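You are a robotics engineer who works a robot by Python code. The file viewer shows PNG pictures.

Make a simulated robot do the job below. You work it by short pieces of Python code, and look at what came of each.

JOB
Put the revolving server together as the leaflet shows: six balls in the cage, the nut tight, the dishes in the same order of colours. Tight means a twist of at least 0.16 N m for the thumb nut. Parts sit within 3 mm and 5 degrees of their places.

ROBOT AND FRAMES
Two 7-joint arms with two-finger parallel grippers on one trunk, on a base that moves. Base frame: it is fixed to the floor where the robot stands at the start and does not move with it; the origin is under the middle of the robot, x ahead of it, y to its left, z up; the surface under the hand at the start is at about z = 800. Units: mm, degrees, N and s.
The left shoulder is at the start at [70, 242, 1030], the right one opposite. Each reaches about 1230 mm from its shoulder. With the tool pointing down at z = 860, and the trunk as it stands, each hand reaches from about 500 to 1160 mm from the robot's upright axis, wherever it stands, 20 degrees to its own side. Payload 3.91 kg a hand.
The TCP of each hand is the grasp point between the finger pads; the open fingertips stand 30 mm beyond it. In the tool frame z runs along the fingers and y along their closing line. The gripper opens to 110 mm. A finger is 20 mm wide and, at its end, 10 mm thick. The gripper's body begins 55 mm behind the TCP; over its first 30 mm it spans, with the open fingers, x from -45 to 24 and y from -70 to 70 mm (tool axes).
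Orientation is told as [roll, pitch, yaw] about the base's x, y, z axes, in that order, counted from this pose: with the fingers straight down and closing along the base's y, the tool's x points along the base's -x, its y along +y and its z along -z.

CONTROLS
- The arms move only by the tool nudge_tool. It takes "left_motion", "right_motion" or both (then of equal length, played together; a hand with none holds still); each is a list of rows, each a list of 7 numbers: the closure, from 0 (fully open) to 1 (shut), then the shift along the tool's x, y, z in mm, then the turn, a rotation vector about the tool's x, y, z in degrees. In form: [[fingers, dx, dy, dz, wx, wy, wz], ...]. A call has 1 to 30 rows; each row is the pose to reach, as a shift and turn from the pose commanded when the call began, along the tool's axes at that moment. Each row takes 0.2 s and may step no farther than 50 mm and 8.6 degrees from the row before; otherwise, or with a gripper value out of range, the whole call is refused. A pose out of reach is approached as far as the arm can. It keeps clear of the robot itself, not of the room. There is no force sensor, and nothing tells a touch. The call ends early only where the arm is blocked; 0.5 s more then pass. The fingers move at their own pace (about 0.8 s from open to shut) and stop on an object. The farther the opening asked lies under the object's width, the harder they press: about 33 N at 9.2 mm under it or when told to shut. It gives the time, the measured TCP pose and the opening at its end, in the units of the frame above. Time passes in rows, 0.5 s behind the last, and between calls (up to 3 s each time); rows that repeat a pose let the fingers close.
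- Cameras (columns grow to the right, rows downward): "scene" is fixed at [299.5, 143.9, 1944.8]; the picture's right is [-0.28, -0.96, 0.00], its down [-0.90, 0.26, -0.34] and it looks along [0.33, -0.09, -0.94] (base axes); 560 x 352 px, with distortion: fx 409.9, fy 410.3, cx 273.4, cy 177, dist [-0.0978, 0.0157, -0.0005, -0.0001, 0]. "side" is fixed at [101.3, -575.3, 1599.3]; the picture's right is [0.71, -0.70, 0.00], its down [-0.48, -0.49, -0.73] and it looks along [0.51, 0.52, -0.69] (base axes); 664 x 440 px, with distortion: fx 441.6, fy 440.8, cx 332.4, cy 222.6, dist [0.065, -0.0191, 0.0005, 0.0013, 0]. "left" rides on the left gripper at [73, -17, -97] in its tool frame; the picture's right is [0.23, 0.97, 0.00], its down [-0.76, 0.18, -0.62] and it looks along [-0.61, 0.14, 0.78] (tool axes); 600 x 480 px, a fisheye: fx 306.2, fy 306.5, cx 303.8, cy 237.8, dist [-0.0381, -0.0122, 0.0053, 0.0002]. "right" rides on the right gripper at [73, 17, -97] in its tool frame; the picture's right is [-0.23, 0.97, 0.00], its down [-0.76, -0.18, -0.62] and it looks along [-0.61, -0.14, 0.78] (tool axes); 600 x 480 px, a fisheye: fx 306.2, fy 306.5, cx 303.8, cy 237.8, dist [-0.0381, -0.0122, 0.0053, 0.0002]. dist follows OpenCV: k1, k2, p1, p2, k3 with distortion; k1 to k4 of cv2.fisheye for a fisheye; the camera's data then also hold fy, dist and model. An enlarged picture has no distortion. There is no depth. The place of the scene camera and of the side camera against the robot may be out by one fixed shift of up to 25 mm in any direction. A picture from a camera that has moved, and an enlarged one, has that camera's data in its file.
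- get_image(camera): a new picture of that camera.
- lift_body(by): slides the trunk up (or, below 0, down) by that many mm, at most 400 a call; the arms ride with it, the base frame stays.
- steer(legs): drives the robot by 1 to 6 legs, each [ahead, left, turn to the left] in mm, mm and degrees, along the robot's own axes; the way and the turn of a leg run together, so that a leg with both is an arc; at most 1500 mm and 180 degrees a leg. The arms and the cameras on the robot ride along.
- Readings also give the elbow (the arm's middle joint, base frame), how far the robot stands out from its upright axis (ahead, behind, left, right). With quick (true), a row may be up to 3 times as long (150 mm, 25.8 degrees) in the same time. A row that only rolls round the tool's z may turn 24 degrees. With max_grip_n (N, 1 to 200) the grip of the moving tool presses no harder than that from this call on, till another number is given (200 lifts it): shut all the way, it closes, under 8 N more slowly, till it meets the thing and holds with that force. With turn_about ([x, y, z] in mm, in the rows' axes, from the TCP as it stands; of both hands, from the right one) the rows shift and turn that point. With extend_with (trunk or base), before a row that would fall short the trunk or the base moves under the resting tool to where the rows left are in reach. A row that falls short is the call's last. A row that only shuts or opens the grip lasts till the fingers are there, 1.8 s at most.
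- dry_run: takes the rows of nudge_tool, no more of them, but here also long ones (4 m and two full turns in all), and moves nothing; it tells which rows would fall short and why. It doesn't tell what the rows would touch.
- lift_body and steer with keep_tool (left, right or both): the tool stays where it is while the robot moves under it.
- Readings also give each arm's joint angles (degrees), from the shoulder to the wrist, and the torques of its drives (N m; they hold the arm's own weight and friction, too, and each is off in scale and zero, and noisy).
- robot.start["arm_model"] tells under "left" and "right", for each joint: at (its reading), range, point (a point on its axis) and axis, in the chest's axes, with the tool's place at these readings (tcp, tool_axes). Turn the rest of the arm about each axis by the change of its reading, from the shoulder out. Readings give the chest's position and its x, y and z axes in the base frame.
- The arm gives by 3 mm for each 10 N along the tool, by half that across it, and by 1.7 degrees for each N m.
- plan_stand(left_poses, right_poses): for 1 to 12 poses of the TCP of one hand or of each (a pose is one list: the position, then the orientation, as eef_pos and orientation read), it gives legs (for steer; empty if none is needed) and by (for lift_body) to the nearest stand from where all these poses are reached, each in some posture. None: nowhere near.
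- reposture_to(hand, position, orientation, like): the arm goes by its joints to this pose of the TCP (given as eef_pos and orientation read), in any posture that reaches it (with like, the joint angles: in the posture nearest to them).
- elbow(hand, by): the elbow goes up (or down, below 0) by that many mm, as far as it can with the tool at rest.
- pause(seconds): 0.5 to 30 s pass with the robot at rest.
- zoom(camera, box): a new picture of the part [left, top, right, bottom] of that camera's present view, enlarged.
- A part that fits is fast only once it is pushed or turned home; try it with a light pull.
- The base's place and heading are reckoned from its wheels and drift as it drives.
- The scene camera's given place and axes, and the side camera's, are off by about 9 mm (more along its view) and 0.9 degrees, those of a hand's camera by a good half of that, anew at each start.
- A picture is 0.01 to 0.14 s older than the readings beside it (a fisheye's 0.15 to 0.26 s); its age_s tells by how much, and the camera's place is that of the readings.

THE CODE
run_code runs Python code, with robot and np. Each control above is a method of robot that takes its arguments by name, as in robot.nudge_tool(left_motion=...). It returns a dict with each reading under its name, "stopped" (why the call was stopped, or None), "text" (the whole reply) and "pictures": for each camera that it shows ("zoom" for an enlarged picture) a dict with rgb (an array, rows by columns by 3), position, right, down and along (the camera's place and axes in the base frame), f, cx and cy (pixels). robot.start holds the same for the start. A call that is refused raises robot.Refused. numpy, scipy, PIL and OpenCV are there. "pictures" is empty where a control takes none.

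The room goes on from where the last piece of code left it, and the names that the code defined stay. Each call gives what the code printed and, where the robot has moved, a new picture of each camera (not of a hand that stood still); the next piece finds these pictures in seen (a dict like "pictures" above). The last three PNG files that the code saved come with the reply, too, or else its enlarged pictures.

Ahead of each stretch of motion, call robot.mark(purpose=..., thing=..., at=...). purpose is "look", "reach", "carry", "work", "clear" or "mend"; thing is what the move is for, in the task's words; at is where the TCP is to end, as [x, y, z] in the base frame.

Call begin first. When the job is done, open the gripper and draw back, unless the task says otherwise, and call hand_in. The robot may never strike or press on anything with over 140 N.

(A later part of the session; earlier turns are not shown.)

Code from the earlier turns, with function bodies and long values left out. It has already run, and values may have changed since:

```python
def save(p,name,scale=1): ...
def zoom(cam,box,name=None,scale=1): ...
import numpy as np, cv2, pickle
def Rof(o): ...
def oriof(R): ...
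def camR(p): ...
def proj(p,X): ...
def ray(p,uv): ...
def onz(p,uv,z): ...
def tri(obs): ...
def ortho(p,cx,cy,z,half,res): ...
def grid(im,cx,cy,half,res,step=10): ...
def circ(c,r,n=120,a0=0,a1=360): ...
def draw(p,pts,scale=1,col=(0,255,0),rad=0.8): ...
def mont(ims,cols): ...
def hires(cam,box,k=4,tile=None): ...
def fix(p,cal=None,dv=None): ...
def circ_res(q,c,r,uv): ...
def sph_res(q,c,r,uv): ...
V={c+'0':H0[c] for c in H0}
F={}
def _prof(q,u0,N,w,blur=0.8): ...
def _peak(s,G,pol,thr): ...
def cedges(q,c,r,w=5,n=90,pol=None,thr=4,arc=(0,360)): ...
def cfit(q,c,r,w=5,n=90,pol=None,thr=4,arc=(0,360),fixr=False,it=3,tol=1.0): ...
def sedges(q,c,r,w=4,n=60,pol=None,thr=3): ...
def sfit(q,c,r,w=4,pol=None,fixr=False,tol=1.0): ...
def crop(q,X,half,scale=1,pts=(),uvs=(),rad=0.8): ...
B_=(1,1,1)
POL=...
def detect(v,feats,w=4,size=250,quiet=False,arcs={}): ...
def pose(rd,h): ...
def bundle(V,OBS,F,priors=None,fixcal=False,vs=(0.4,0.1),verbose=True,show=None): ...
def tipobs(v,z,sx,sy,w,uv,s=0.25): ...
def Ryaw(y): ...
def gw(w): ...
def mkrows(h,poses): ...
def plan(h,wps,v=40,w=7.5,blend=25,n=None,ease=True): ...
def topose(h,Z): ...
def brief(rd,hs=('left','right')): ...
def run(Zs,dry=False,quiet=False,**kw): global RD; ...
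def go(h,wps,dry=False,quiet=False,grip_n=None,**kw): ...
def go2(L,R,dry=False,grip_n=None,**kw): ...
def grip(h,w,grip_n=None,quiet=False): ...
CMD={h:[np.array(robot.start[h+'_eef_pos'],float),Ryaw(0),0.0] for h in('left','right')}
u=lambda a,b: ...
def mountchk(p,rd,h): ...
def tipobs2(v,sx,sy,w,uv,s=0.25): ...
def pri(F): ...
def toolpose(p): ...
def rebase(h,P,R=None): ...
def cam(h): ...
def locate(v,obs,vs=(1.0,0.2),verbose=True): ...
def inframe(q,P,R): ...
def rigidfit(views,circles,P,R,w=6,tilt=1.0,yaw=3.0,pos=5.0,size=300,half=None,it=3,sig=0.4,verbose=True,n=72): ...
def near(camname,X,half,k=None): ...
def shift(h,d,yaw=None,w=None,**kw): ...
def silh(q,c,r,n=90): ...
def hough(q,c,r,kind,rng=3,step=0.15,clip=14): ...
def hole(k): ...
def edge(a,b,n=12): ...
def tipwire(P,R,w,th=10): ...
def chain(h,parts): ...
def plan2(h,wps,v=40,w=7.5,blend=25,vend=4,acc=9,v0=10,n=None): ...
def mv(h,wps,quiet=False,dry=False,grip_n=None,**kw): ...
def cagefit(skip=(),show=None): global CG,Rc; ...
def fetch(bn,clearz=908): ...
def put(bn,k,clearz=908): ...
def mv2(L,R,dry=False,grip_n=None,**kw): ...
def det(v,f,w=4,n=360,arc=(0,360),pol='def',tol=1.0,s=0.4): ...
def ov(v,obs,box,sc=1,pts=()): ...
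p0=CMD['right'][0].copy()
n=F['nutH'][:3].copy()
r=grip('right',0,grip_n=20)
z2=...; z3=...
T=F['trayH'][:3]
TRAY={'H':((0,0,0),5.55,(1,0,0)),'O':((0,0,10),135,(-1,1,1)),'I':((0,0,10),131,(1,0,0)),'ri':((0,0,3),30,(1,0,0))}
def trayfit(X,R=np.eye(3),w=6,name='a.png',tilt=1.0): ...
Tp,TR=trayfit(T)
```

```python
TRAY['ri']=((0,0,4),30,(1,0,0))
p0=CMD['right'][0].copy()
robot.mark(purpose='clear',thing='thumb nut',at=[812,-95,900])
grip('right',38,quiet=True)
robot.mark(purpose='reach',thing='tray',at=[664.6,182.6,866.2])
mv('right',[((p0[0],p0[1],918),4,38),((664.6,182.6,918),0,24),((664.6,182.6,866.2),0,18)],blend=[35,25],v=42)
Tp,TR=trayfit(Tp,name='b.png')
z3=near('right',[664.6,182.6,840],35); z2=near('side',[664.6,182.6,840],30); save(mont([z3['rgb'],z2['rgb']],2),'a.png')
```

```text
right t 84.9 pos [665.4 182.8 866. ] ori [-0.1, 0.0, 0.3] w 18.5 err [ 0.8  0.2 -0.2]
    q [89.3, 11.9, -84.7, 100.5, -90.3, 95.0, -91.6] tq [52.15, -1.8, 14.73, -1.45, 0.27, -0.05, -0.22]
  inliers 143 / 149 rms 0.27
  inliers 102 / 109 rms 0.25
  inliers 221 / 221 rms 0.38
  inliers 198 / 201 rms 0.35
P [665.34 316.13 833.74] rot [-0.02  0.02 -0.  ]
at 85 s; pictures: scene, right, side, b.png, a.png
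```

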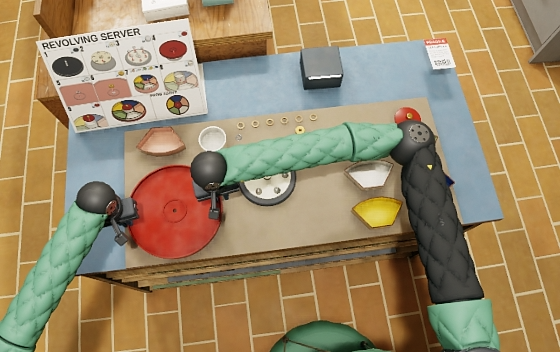

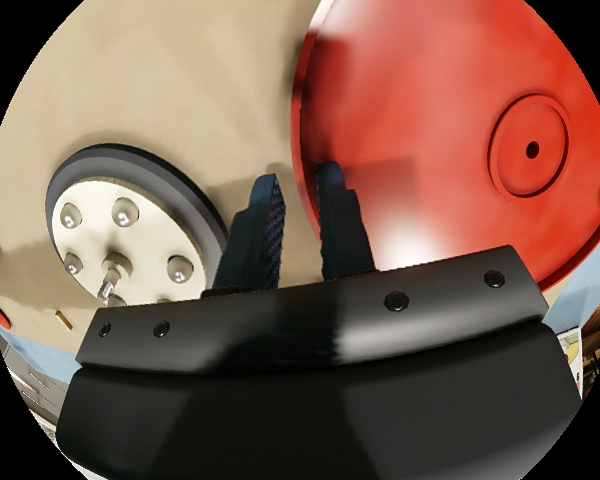

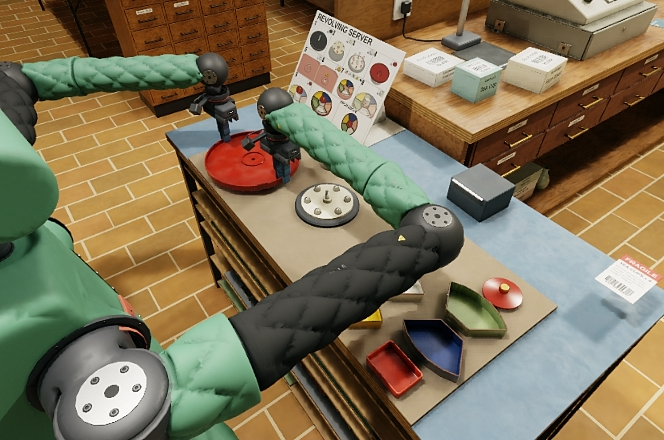

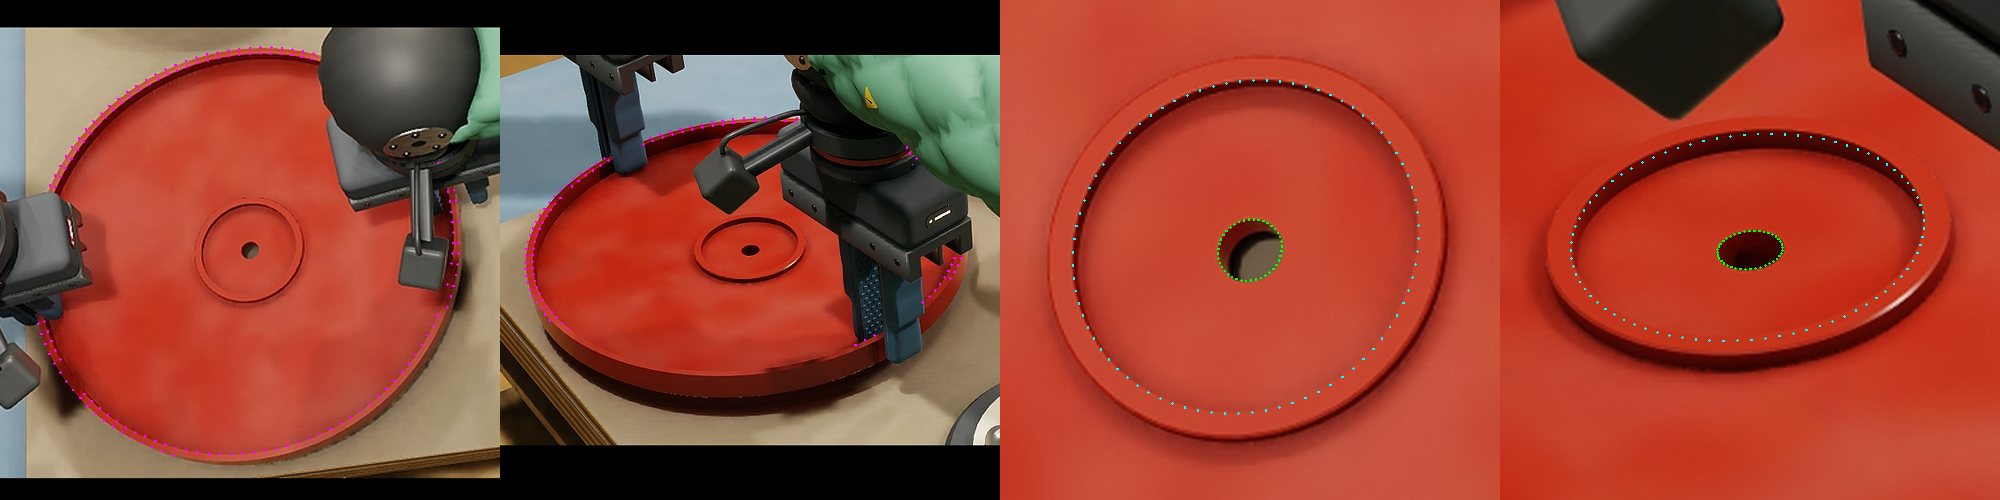

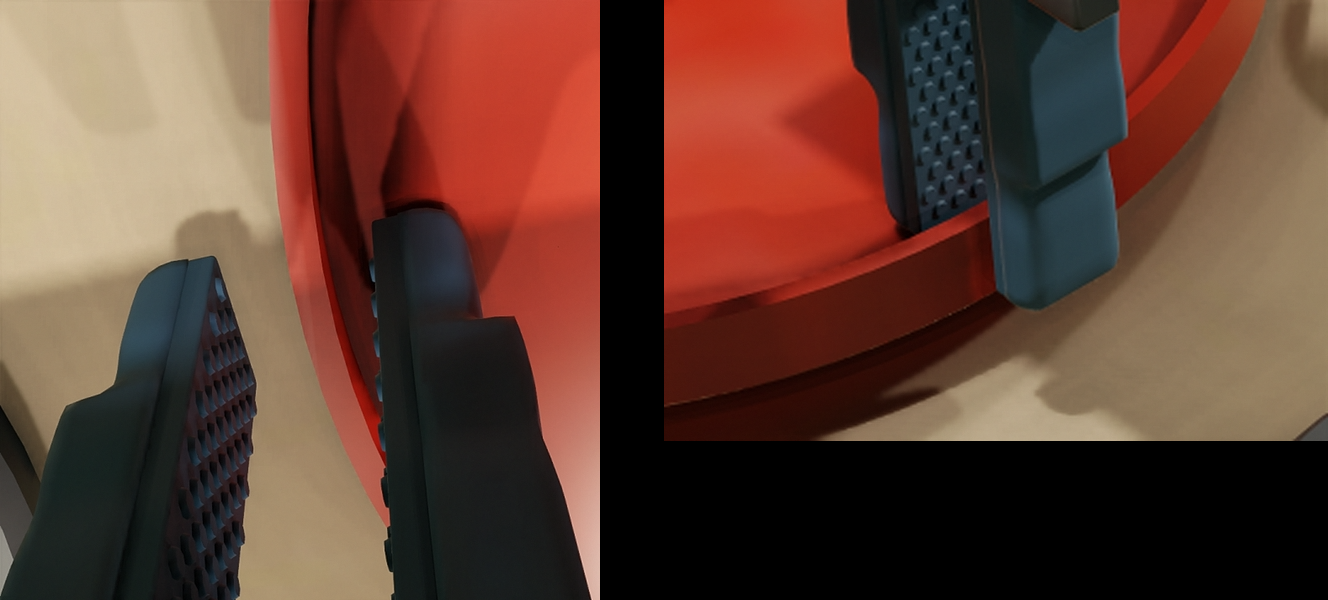

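```python
grip('right',0,grip_n=200)
def both(ds,**kw):
    L=[(CMD['left'][0]+np.array(d,float),None,None) for d in ds]; R=[(CMD['right'][0]+np.array(d,float),None,None) for d in ds]
    return mv2(L,R,**kw)
D=F['spT'][:3]-Tp; D[2]=0; print(D)
both([[0,0,70],D+[0,0,70]],dry=True)
robot.mark(purpose='carry',thing='tray',at=list(CMD['right'][0]+D+[0,0,16]))
both([[0,0,70]],v=22,v0=4,acc=6,vend=6)
Tp,TR=trayfit(Tp+[0,0,69],w=10,tilt=3)
```

```text
right t 85.5 pos [666.3 183.4 867.4] ori [0.0, 0.0, 0.2] w 2.9 err [1.7 0.8 1.2]
    q [89.3, 11.8, -84.7, 100.4, -90.2, 94.9, -91.6] tq [50.76, -0.04, 14.18, -0.22, 0.64, 0.62, -0.37]
[  29.71 -275.89    0.  ]
every row is in reach
left t 87.3 pos [665.6 449.4 934.1] ori [-0.1, 0.1, 0.0] w 2.8 err [ 0.85 -0.03 -1.6 ]
    q [100.5, 72.7, -89.6, 114.1, 96.8, -97.9, 41.9] tq [27.76, -3.2, 20.42, -5.66, -0.38, -0.65, -0.19]
right t 87.3 pos [666.2 185.7 935.3] ori [0.0, 0.0, 0.2] w 2.9 err [ 1.6  3.1 -0.9]
    q [93.2, 11.4, -81.3, 99.3, -85.9, 98.4, -91.7] tq [52.96, 1.91, 15.84, -2.6, 0.32, 0.82, -0.34]
  inliers 143 / 155 rms 0.24
  inliers 99 / 106 rms 0.24
  inliers 215 / 217 rms 0.43
  inliers 196 / 202 rms 0.39
P [665.41 316.12 903.24] rot [-0.13  0.08 -0.  ]
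at 87 s; pictures: scene, right, left, side, a.png
```

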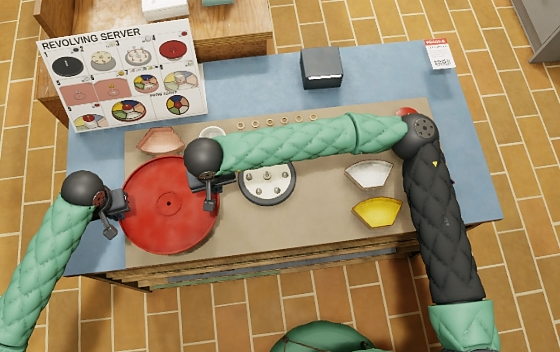

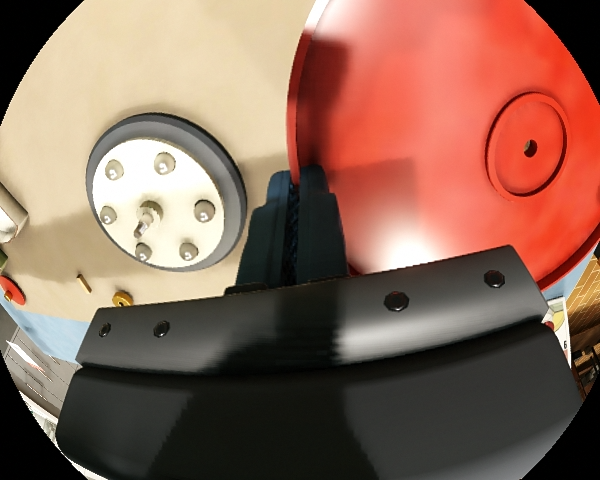

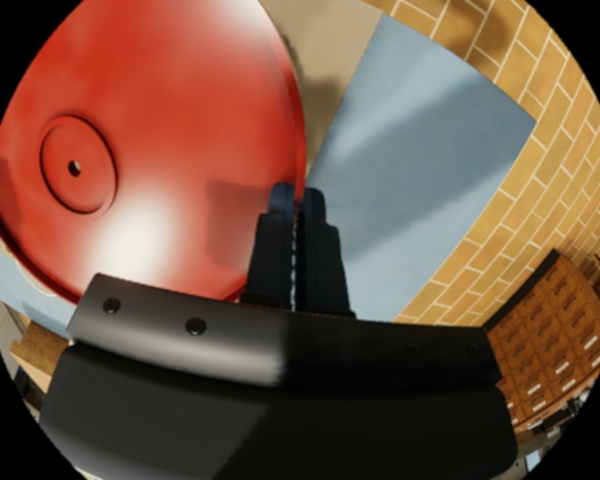

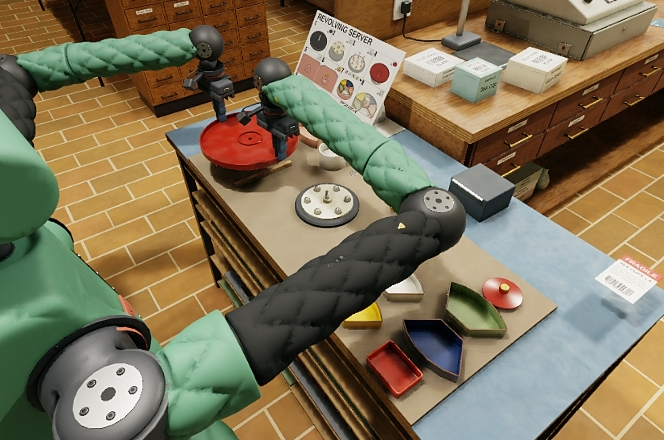

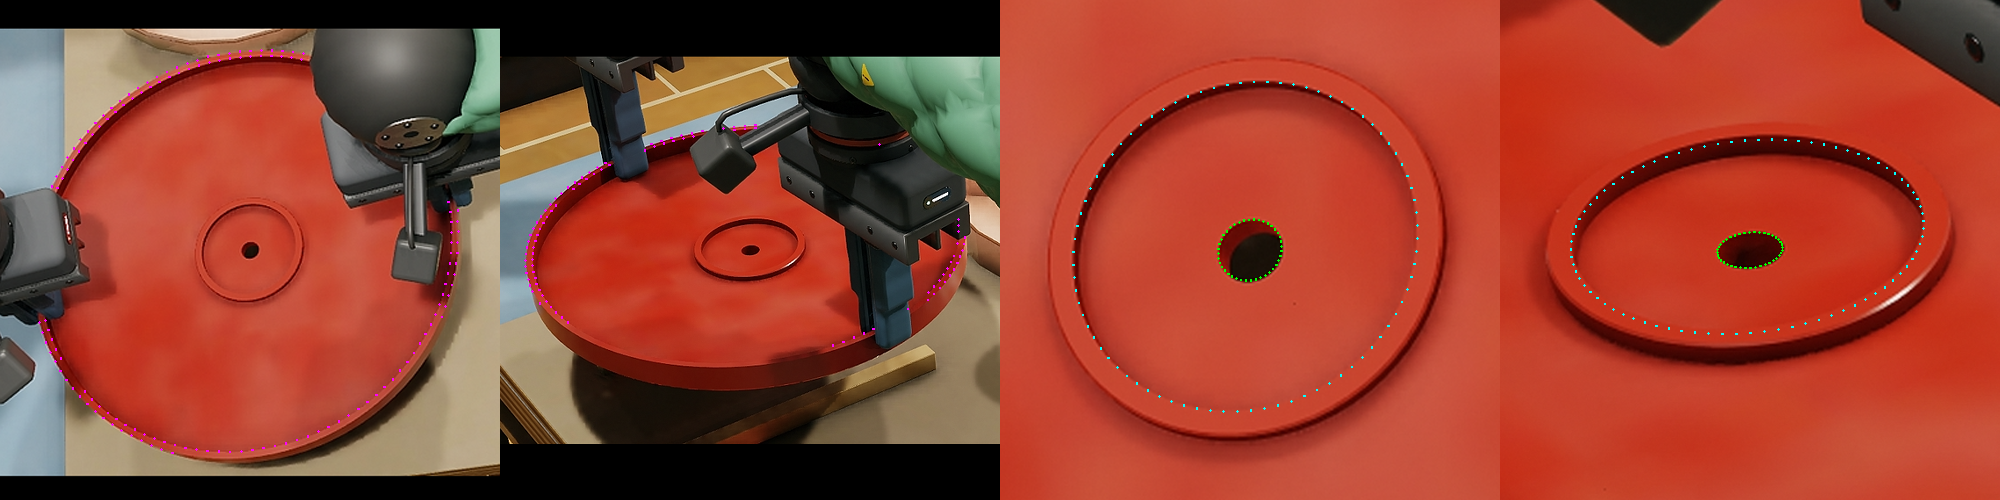

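```python
D=F['spT'][:3]-Tp; D[2]=0
both([D,D+[0,0,-22]],v=30,v0=5,acc=6,vend=3,blend=18)
Tp,TR=trayfit(np.r_[F['spT'][:2],881.2],w=10,tilt=3); print(F['spT'])
```

```text
left t 90.7 pos [694.9 171.8 912.9] ori [-0.1, 0.1, -0.1] w 2.8 err [ 0.51 -1.75 -0.8 ]
    q [96.5, 47.8, -89.2, 115.0, 96.0, -92.9, 67.3] tq [40.31, 1.84, 20.27, -5.53, -0.32, -0.91, -0.23]
right t 90.7 pos [694.2 -93.8 915.1] ori [0.1, 0.0, 0.1] w 2.9 err [-0.04 -0.52  0.9 ]
    q [88.8, 39.3, -79.6, 113.1, -87.7, 99.0, -106.3] tq [48.12, 1.49, 15.22, -2.44, 0.19, 0.7, -0.38]
  inliers 153 / 170 rms 0.31
  inliers 103 / 109 rms 0.27
  inliers 213 / 216 rms 0.38
  inliers 184 / 185 rms 0.43
P [694.18  38.25 882.08] rot [-0.07  0.06 -0.  ]
[695.05  40.24 865.36   2.96]
at 91 s; pictures: scene, right, left, side, a.png
```

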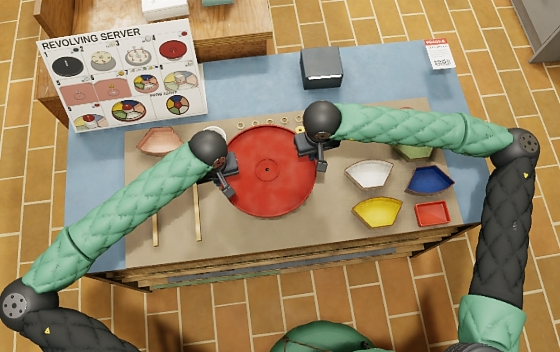

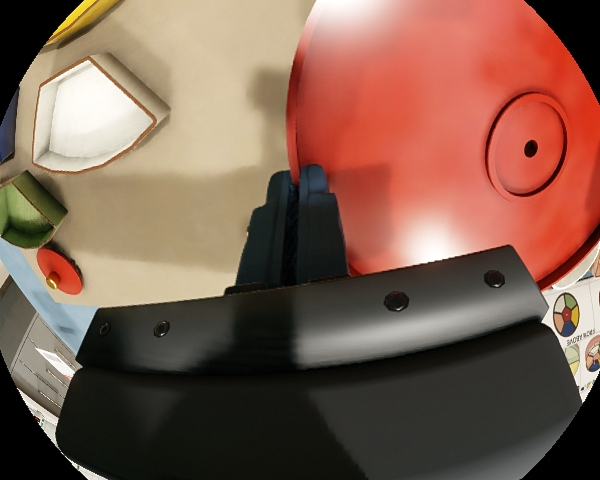

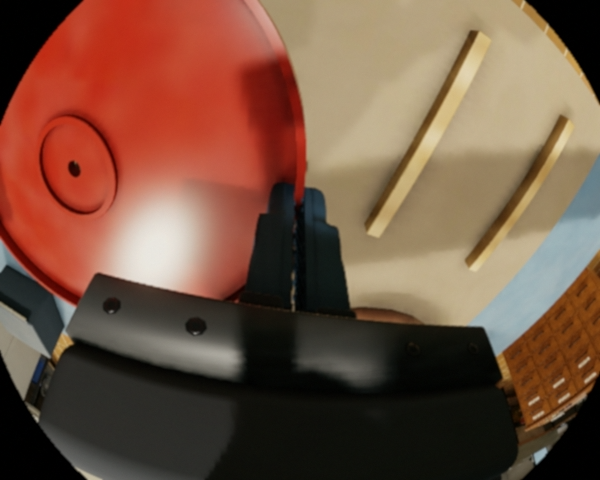

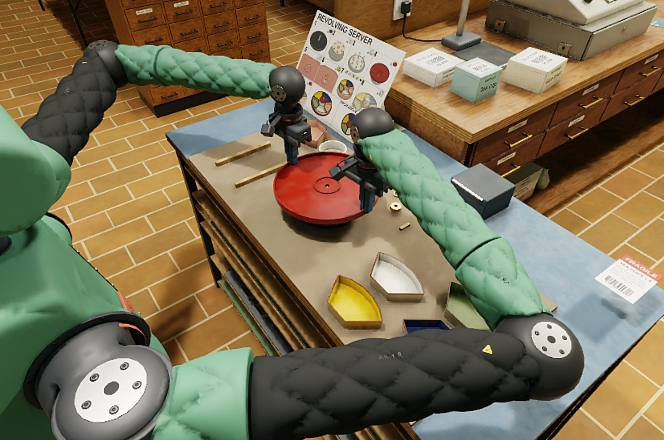

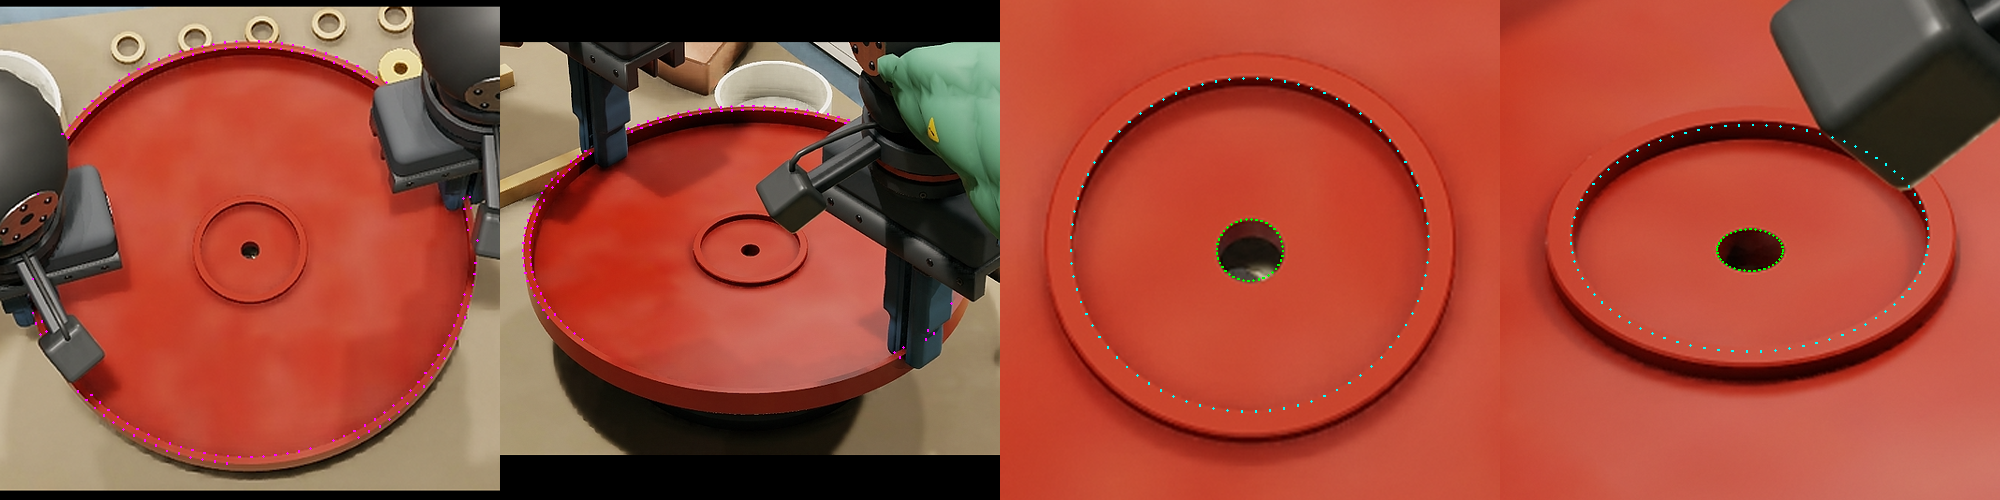

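```python
d=np.r_[(F['spT'][:2]-Tp[:2])*0.85,0]
both([d+[0,0,-3],d+[0,0,-16]],v=6,v0=3,acc=3,vend=2,blend=1.5)
Tp,TR=trayfit(np.r_[F['spT'][:2],866],w=8,tilt=3)
```

```text
left t 92.1 pos [694.5 174.9 896.8] ori [0.0, 0.2, -0.1] w 2.8 err [-0.63 -0.34 -0.9 ]
    q [95.4, 48.0, -89.7, 115.2, 94.7, -92.2, 67.1] tq [41.73, 2.97, 20.17, -5.14, -0.1, -0.71, -0.27]
right t 92.1 pos [695.6 -91.8 899.4] ori [0.2, 0.1, 0.1] w 2.9 err [ 0.62 -0.21  1.2 ]
    q [87.6, 39.2, -80.1, 113.2, -89.0, 98.1, -106.2] tq [48.16, 0.93, 14.78, -1.58, 0.21, 0.71, -0.39]
  inliers 152 / 163 rms 0.36
  inliers 102 / 105 rms 0.25
  inliers 208 / 217 rms 0.46
  inliers 174 / 183 rms 0.48
P [694.54  40.65 865.3 ] rot [0.2  0.11 0.  ]
at 92 s; pictures: scene, right, left, side, a.png
```

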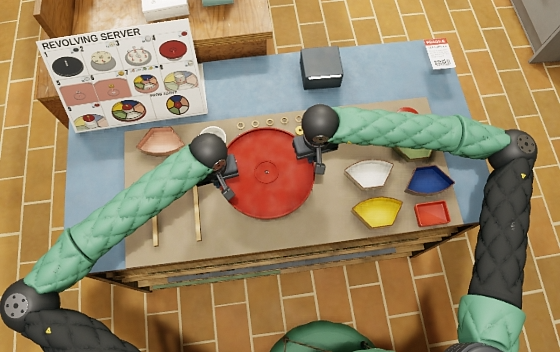

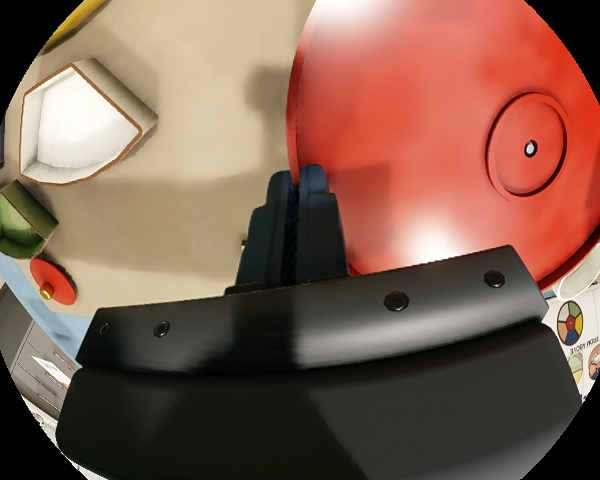

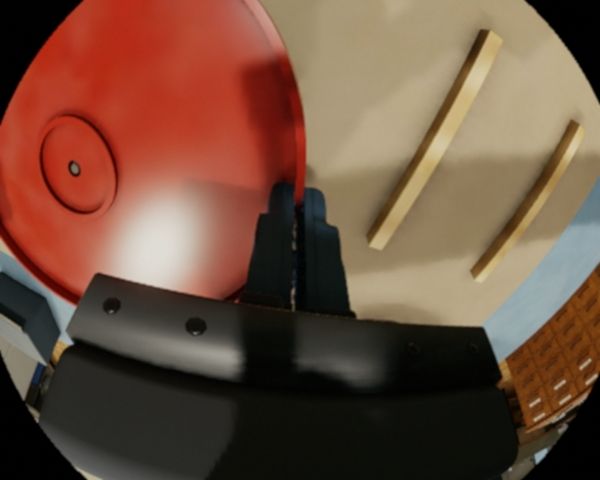

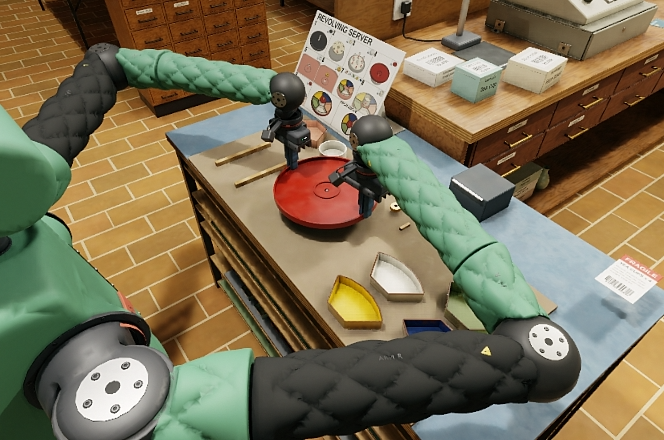

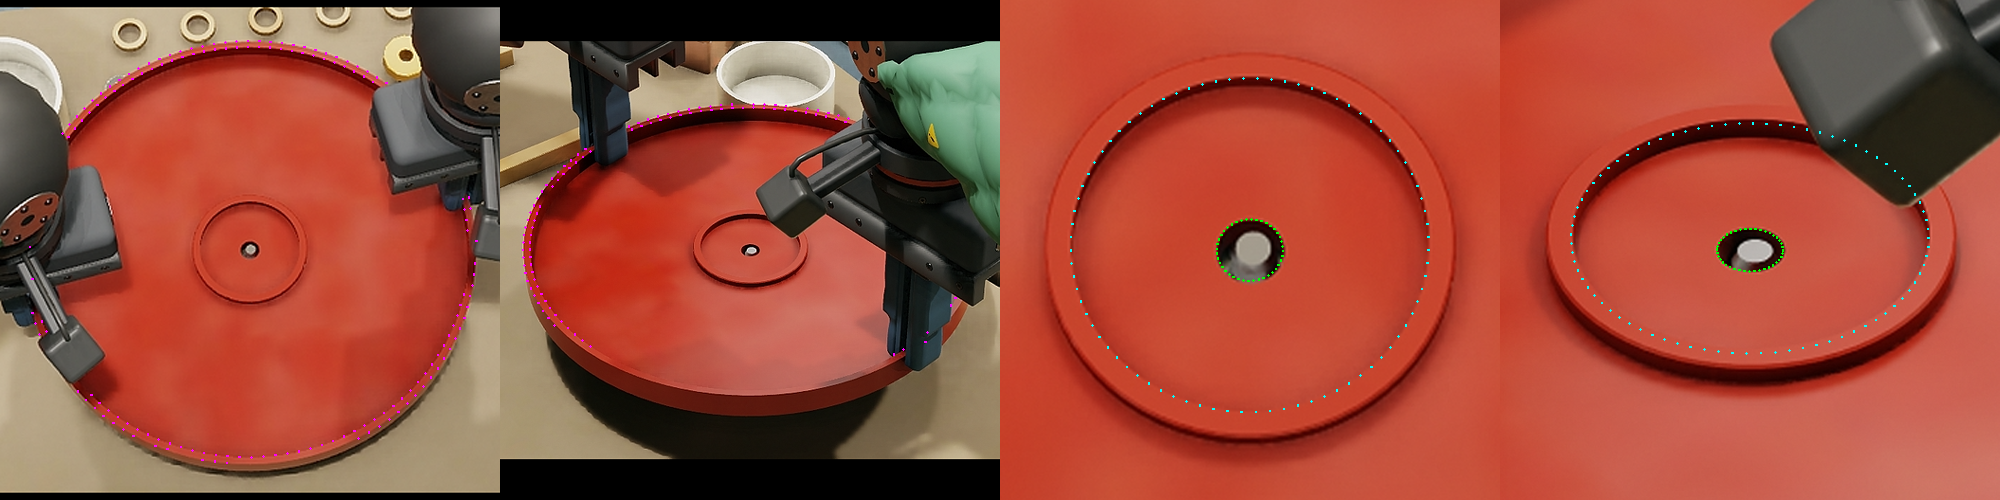

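```python
d=np.array([0.5,-0.45,0])
both([d+[0,0,-2],d+[0,0,-15]],v=4,v0=2,acc=2,vend=1.5,blend=1)
Tp,TR=trayfit(np.r_[F['spT'][:2],850.5],w=8,tilt=3)
```

```text
left t 93.6 pos [696.5 173.4 882.8] ori [-0.1, 0.1, -0.2] w 2.8 err [ 0.87 -1.39  0.1 ]
    q [94.3, 48.0, -90.1, 115.2, 93.5, -91.3, 67.1] tq [41.4, 2.31, 20.79, -4.68, -0.19, -0.6, -0.11]
right t 93.6 pos [697.2 -92.3 884.9] ori [0.1, 0.0, 0.1] w 2.9 err [ 1.72 -0.26  1.7 ]
    q [86.7, 39.4, -80.7, 113.3, -90.1, 97.4, -106.3] tq [48.8, 1.56, 14.95, -1.29, 0.16, 0.69, -0.41]
  inliers 147 / 161 rms 0.34
  inliers 109 / 116 rms 0.27
  inliers 159 / 199 rms 0.51
  inliers 131 / 155 rms 0.37
P [695.42  39.86 850.46] rot [0.01 0.02 0.  ]
at 94 s; pictures: scene, right, left, side, a.png
```

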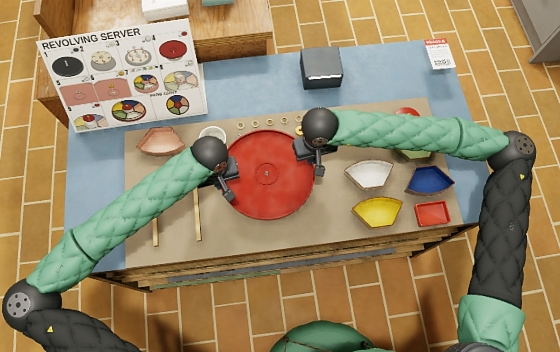

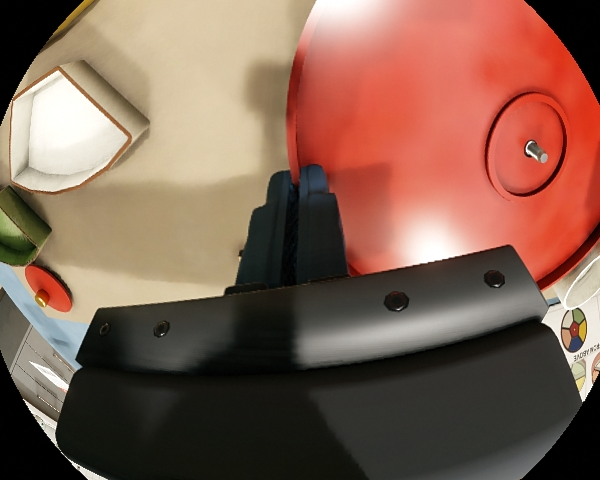

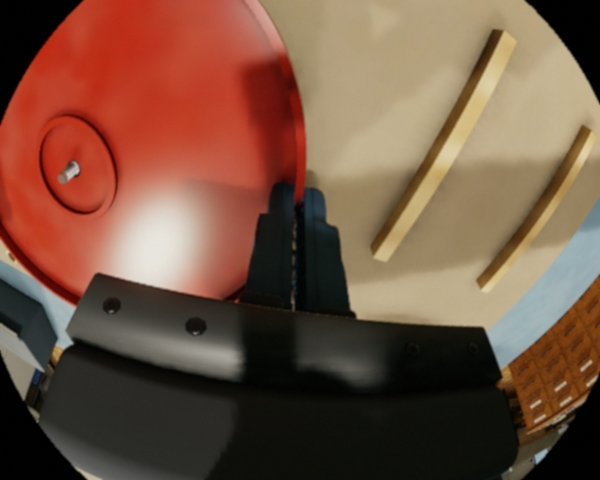

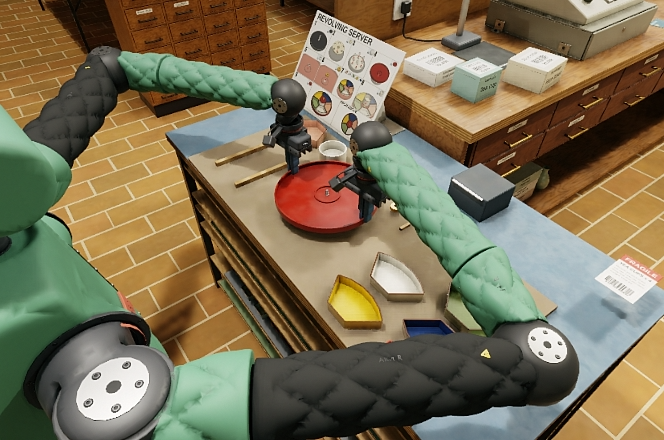

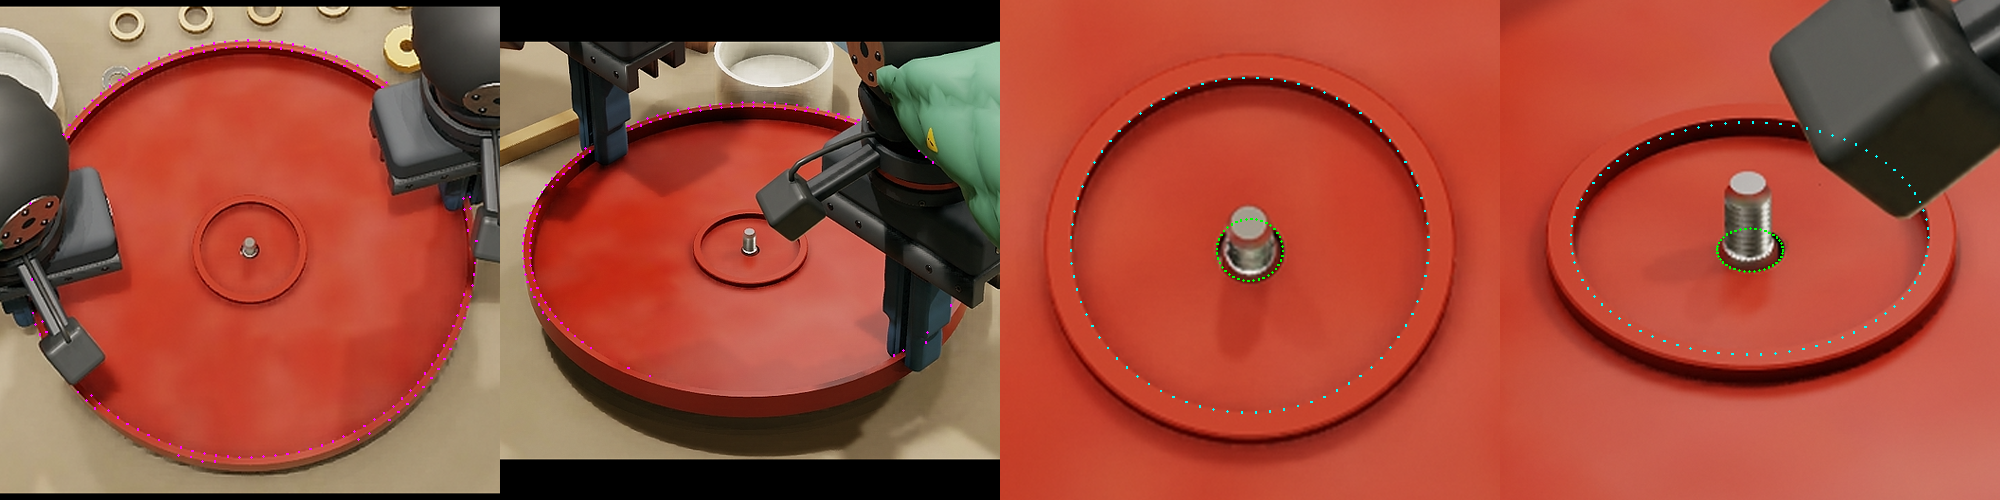

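```python
both([[-0.2,0.2,-1.6]],v=1,v0=1,acc=1,vend=1)
TRAY.pop('H'); TRAY['H']=((0,0,0),5.55,(1,0,0),(130,280))
Tp,TR=trayfit(np.r_[F['spT'][:2],849.7],w=5,tilt=3)
```

```text
left t 94.4 pos [695.9 174.2 880.5] ori [-0.2, 0.0, -0.1] w 2.8 err [ 0.47 -0.79 -0.6 ]
    q [94.2, 48.1, -90.1, 115.3, 93.4, -91.2, 67.2] tq [39.55, 3.2, 19.2, -5.81, -0.2, -0.96, -0.24]
right t 94.4 pos [697.  -91.9 884.4] ori [0.2, 0.0, 0.1] w 2.9 err [ 1.72 -0.06  2.8 ]
    q [86.6, 39.3, -80.7, 113.3, -90.2, 97.3, -106.4] tq [47.98, 1.89, 13.73, -2.05, 0.19, 1.01, -0.41]
  inliers 145 / 160 rms 0.39
  inliers 109 / 116 rms 0.29
  inliers 185 / 225 rms 0.57
  inliers 179 / 180 rms 0.36
P [694.93  40.19 849.92] rot [-0.07 -0.03  0.  ]
at 94 s; pictures: scene, side, a.png
```

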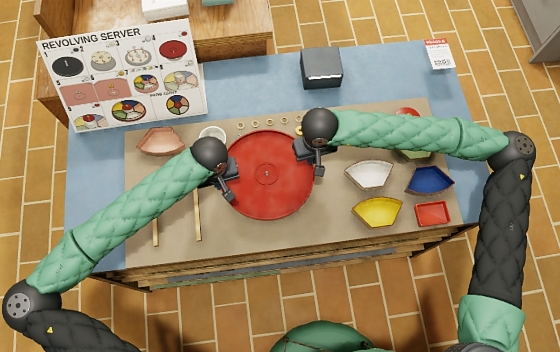

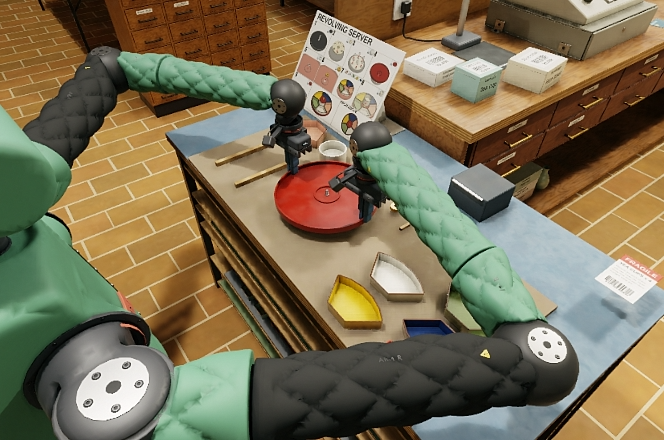

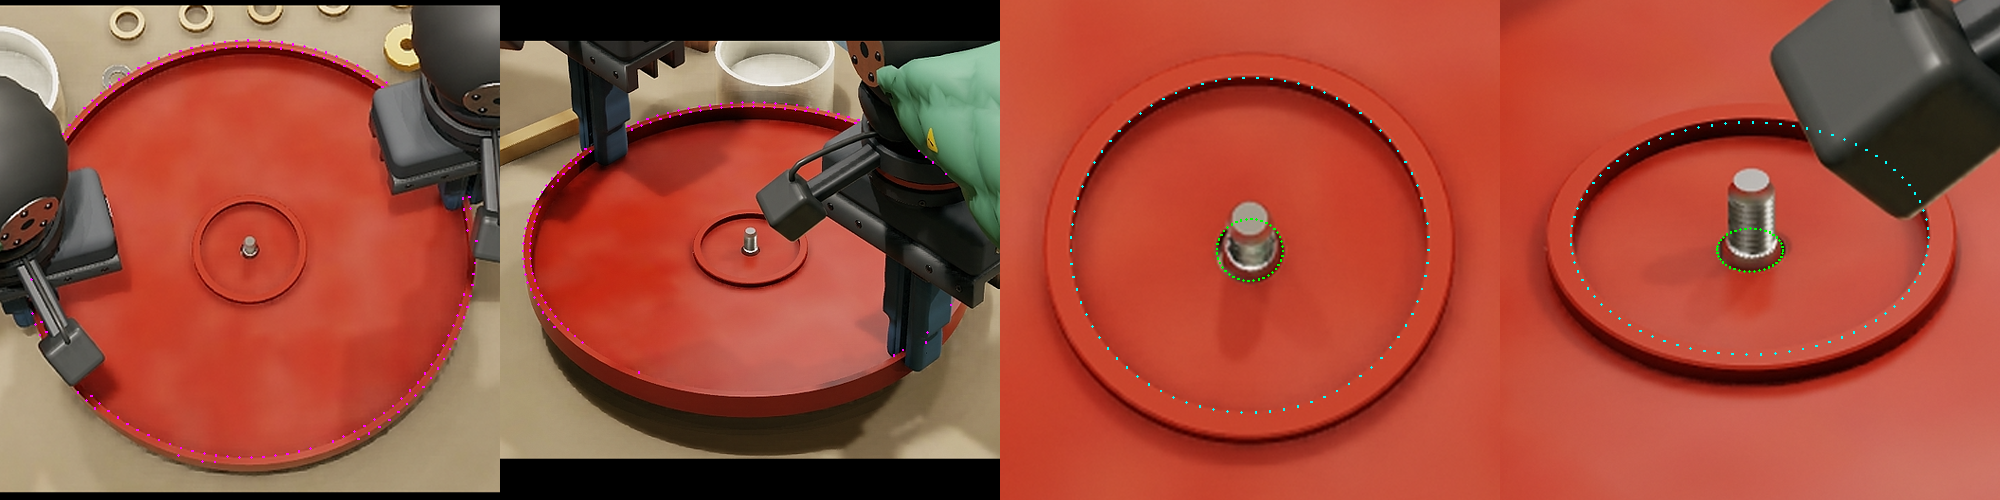

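```python
print(F['cupO'],F['washO'])
pl=CMD['left'][0].copy(); pr=CMD['right'][0].copy(); Wp=F['washO'][:3].copy()
robot.mark(purpose='clear',thing='tray',at=[pl[0],pl[1],918])
grip(['left','right'],16,quiet=True)
robot.mark(purpose='reach',thing='washer',at=[Wp[0],Wp[1],842])
Lw=[((pl[0],pl[1],920),0,16),((Wp[0],Wp[1],920),12,26),((Wp[0],Wp[1],862),12,26)]
Rw=[((pr[0],pr[1],918),0,16),((812,-95,918),4,40),((812,-95,868),4,40)]
mv2(Lw,Rw,blend=[16,18],v=36)
```

```text
[837.57 164.03 863.84  40.03] [844.64  87.39 813.41   9.88]
left t 98.5 pos [845.1  88.  859.8] ori [-0.1, 0.1, 11.7] w 26.0 err [ 0.46  0.61 -2.2 ]
    q [93.6, 32.2, -91.5, 91.6, 92.6, -89.8, 71.1] tq [49.69, 0.78, 21.15, -3.8, 0.27, -0.13, -0.26]
right t 98.5 pos [813.2 -94.2 868.7] ori [-0.2, 0.2, 3.9] w 40.1 err [1.2 0.8 0.7]
    q [87.6, 34.1, -82.2, 96.6, -91.7, 96.6, -121.7] tq [53.45, -1.08, 15.36, -1.0, 0.39, 0.15, -0.22]
at 98 s; pictures: scene, right, left, side
```

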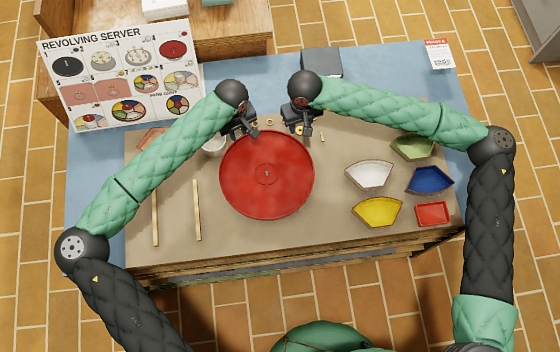

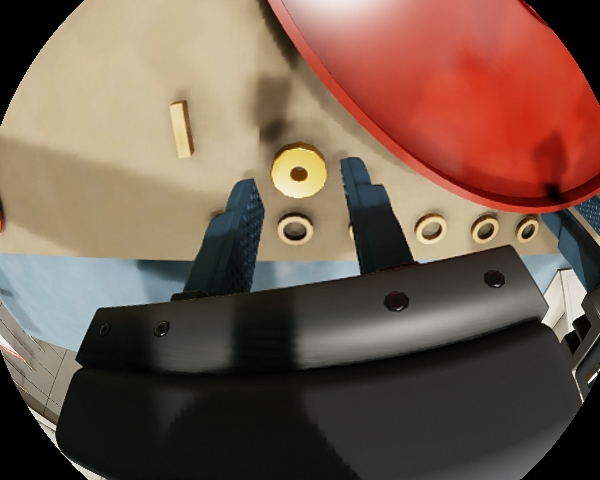

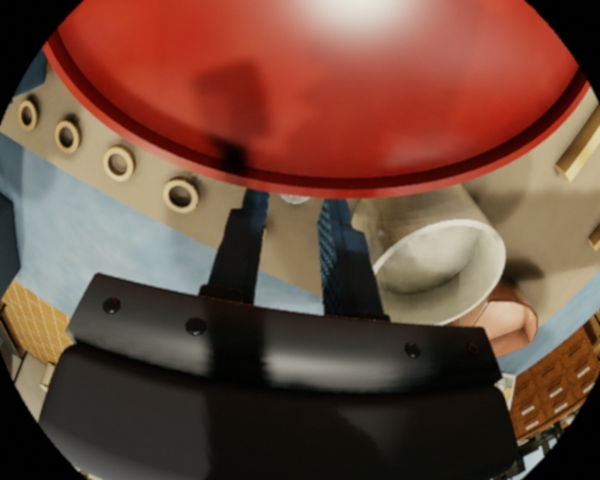

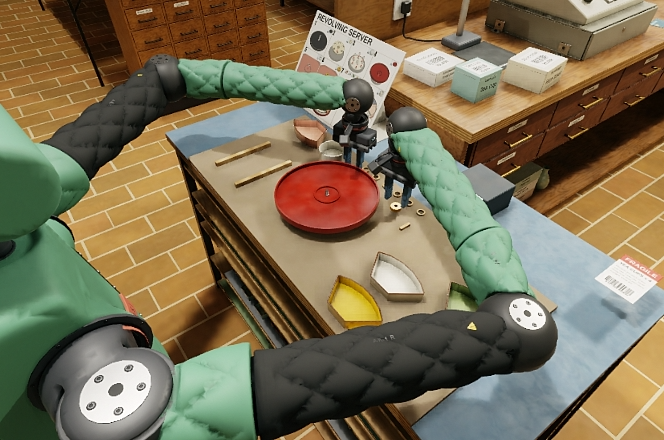

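```python
V['l10']=hires('left',[0,60,520,335],tile=(130,140)); V['r10']=hires('right',[160,100,560,260],tile=(135,160))
V['scene1']=hires('scene',[215,105,330,225],tile=(115,60)); V['side1']=hires('side',[270,140,430,240],tile=(160,100))
for i in range(1,7): F['R%d'%i]=np.r_[F['B%d'%i][:2],816.2,7.5]; POL['R%d'%i]=B_
F['tray2I']=np.r_[Tp[:2],859.9,131]; F['tray2O']=np.r_[Tp[:2],859.9,135]; POL['tray2I']=POL['trayI']; POL['tray2O']=POL['trayO']
def hdet(v,f,rng=3,w=3,**kw):
    q=fix(V[v]); g=F[f]; c,s=hough(q,g[:3],g[3],'c',rng,clip=40); c,r,uv,e=cfit(q,c,g[3],w,pol=POL.get(f),**kw)
    print(v,f,'d',(c-g[:3])[:2],'r %.2f n %d rms %.2f'%(r,len(uv),e)); IM.append(crop(q,g[:3],g[3]*1.7+2,250,uvs=[uv] if len(uv) else [])); return (v,f,'c',uv,0.4)
IM=[]
o9=[hdet('r9',f) for f in('R2','R3','R4','R5','nutH','cupO')]
oL=[hdet('l10',f) for f in('R1','R2','R3','R4','cupO')]
oR=[hdet('r10',f) for f in('R5','R3','R2','R1')]
oS=[hdet('scene1',f) for f in('R2','R3','R4')]+[hdet('side1',f) for f in('R5','R6')]
save(mont(IM,7),'a.png')
save(V['l10']['rgb'][140*4:300*4,200*4:400*4],'b.png')
```

```text
r9 R2 d [-0.59  0.29] r 7.44 n 90 rms 0.19
r9 R3 d [1.95 3.  ] r 7.50 n 5 rms 99.00
r9 R4 d [-0.52  0.83] r 7.40 n 90 rms 0.22
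r9 R5 d [-0.49  1.14] r 7.38 n 90 rms 0.24
r9 nutH d [-0.67  0.11] r 4.44 n 52 rms 0.41
r9 cupO d [-1.43 -1.33] r 39.52 n 51 rms 0.28
l10 R1 d [ 19.44 -68.17] r 81.71 n 4 rms 99.00
l10 R2 d [2.09 0.74] r 7.50 n 90 rms 0.25
l10 R3 d [1.82 0.49] r 7.37 n 90 rms 0.33
l10 R4 d [1.84 0.29] r 7.33 n 90 rms 0.19
l10 cupO d [1.35 1.15] r 40.15 n 55 rms 0.34
r10 R5 d [ 0.76 -0.  ] r 7.49 n 90 rms 0.23
r10 R3 d [0.45 0.  ] r 7.44 n 90 rms 0.32
r10 R2 d [0.44 0.02] r 7.45 n 90 rms 0.27
r10 R1 d [0.33 0.06] r 7.43 n 90 rms 0.27
scene1 R2 d [ 0.33 -0.03] r 7.37 n 90 rms 0.14
scene1 R3 d [ 0.41 -0.01] r 7.48 n 90 rms 0.05
scene1 R4 d [0.46 0.39] r 7.11 n 54 rms 0.29
side1 R5 d [ 4.66 -4.49] r 7.60 n 27 rms 0.37
side1 R6 d [0.67 0.54] r 7.40 n 90 rms 0.08
at 98 s; pictures: a.png, b.png
```

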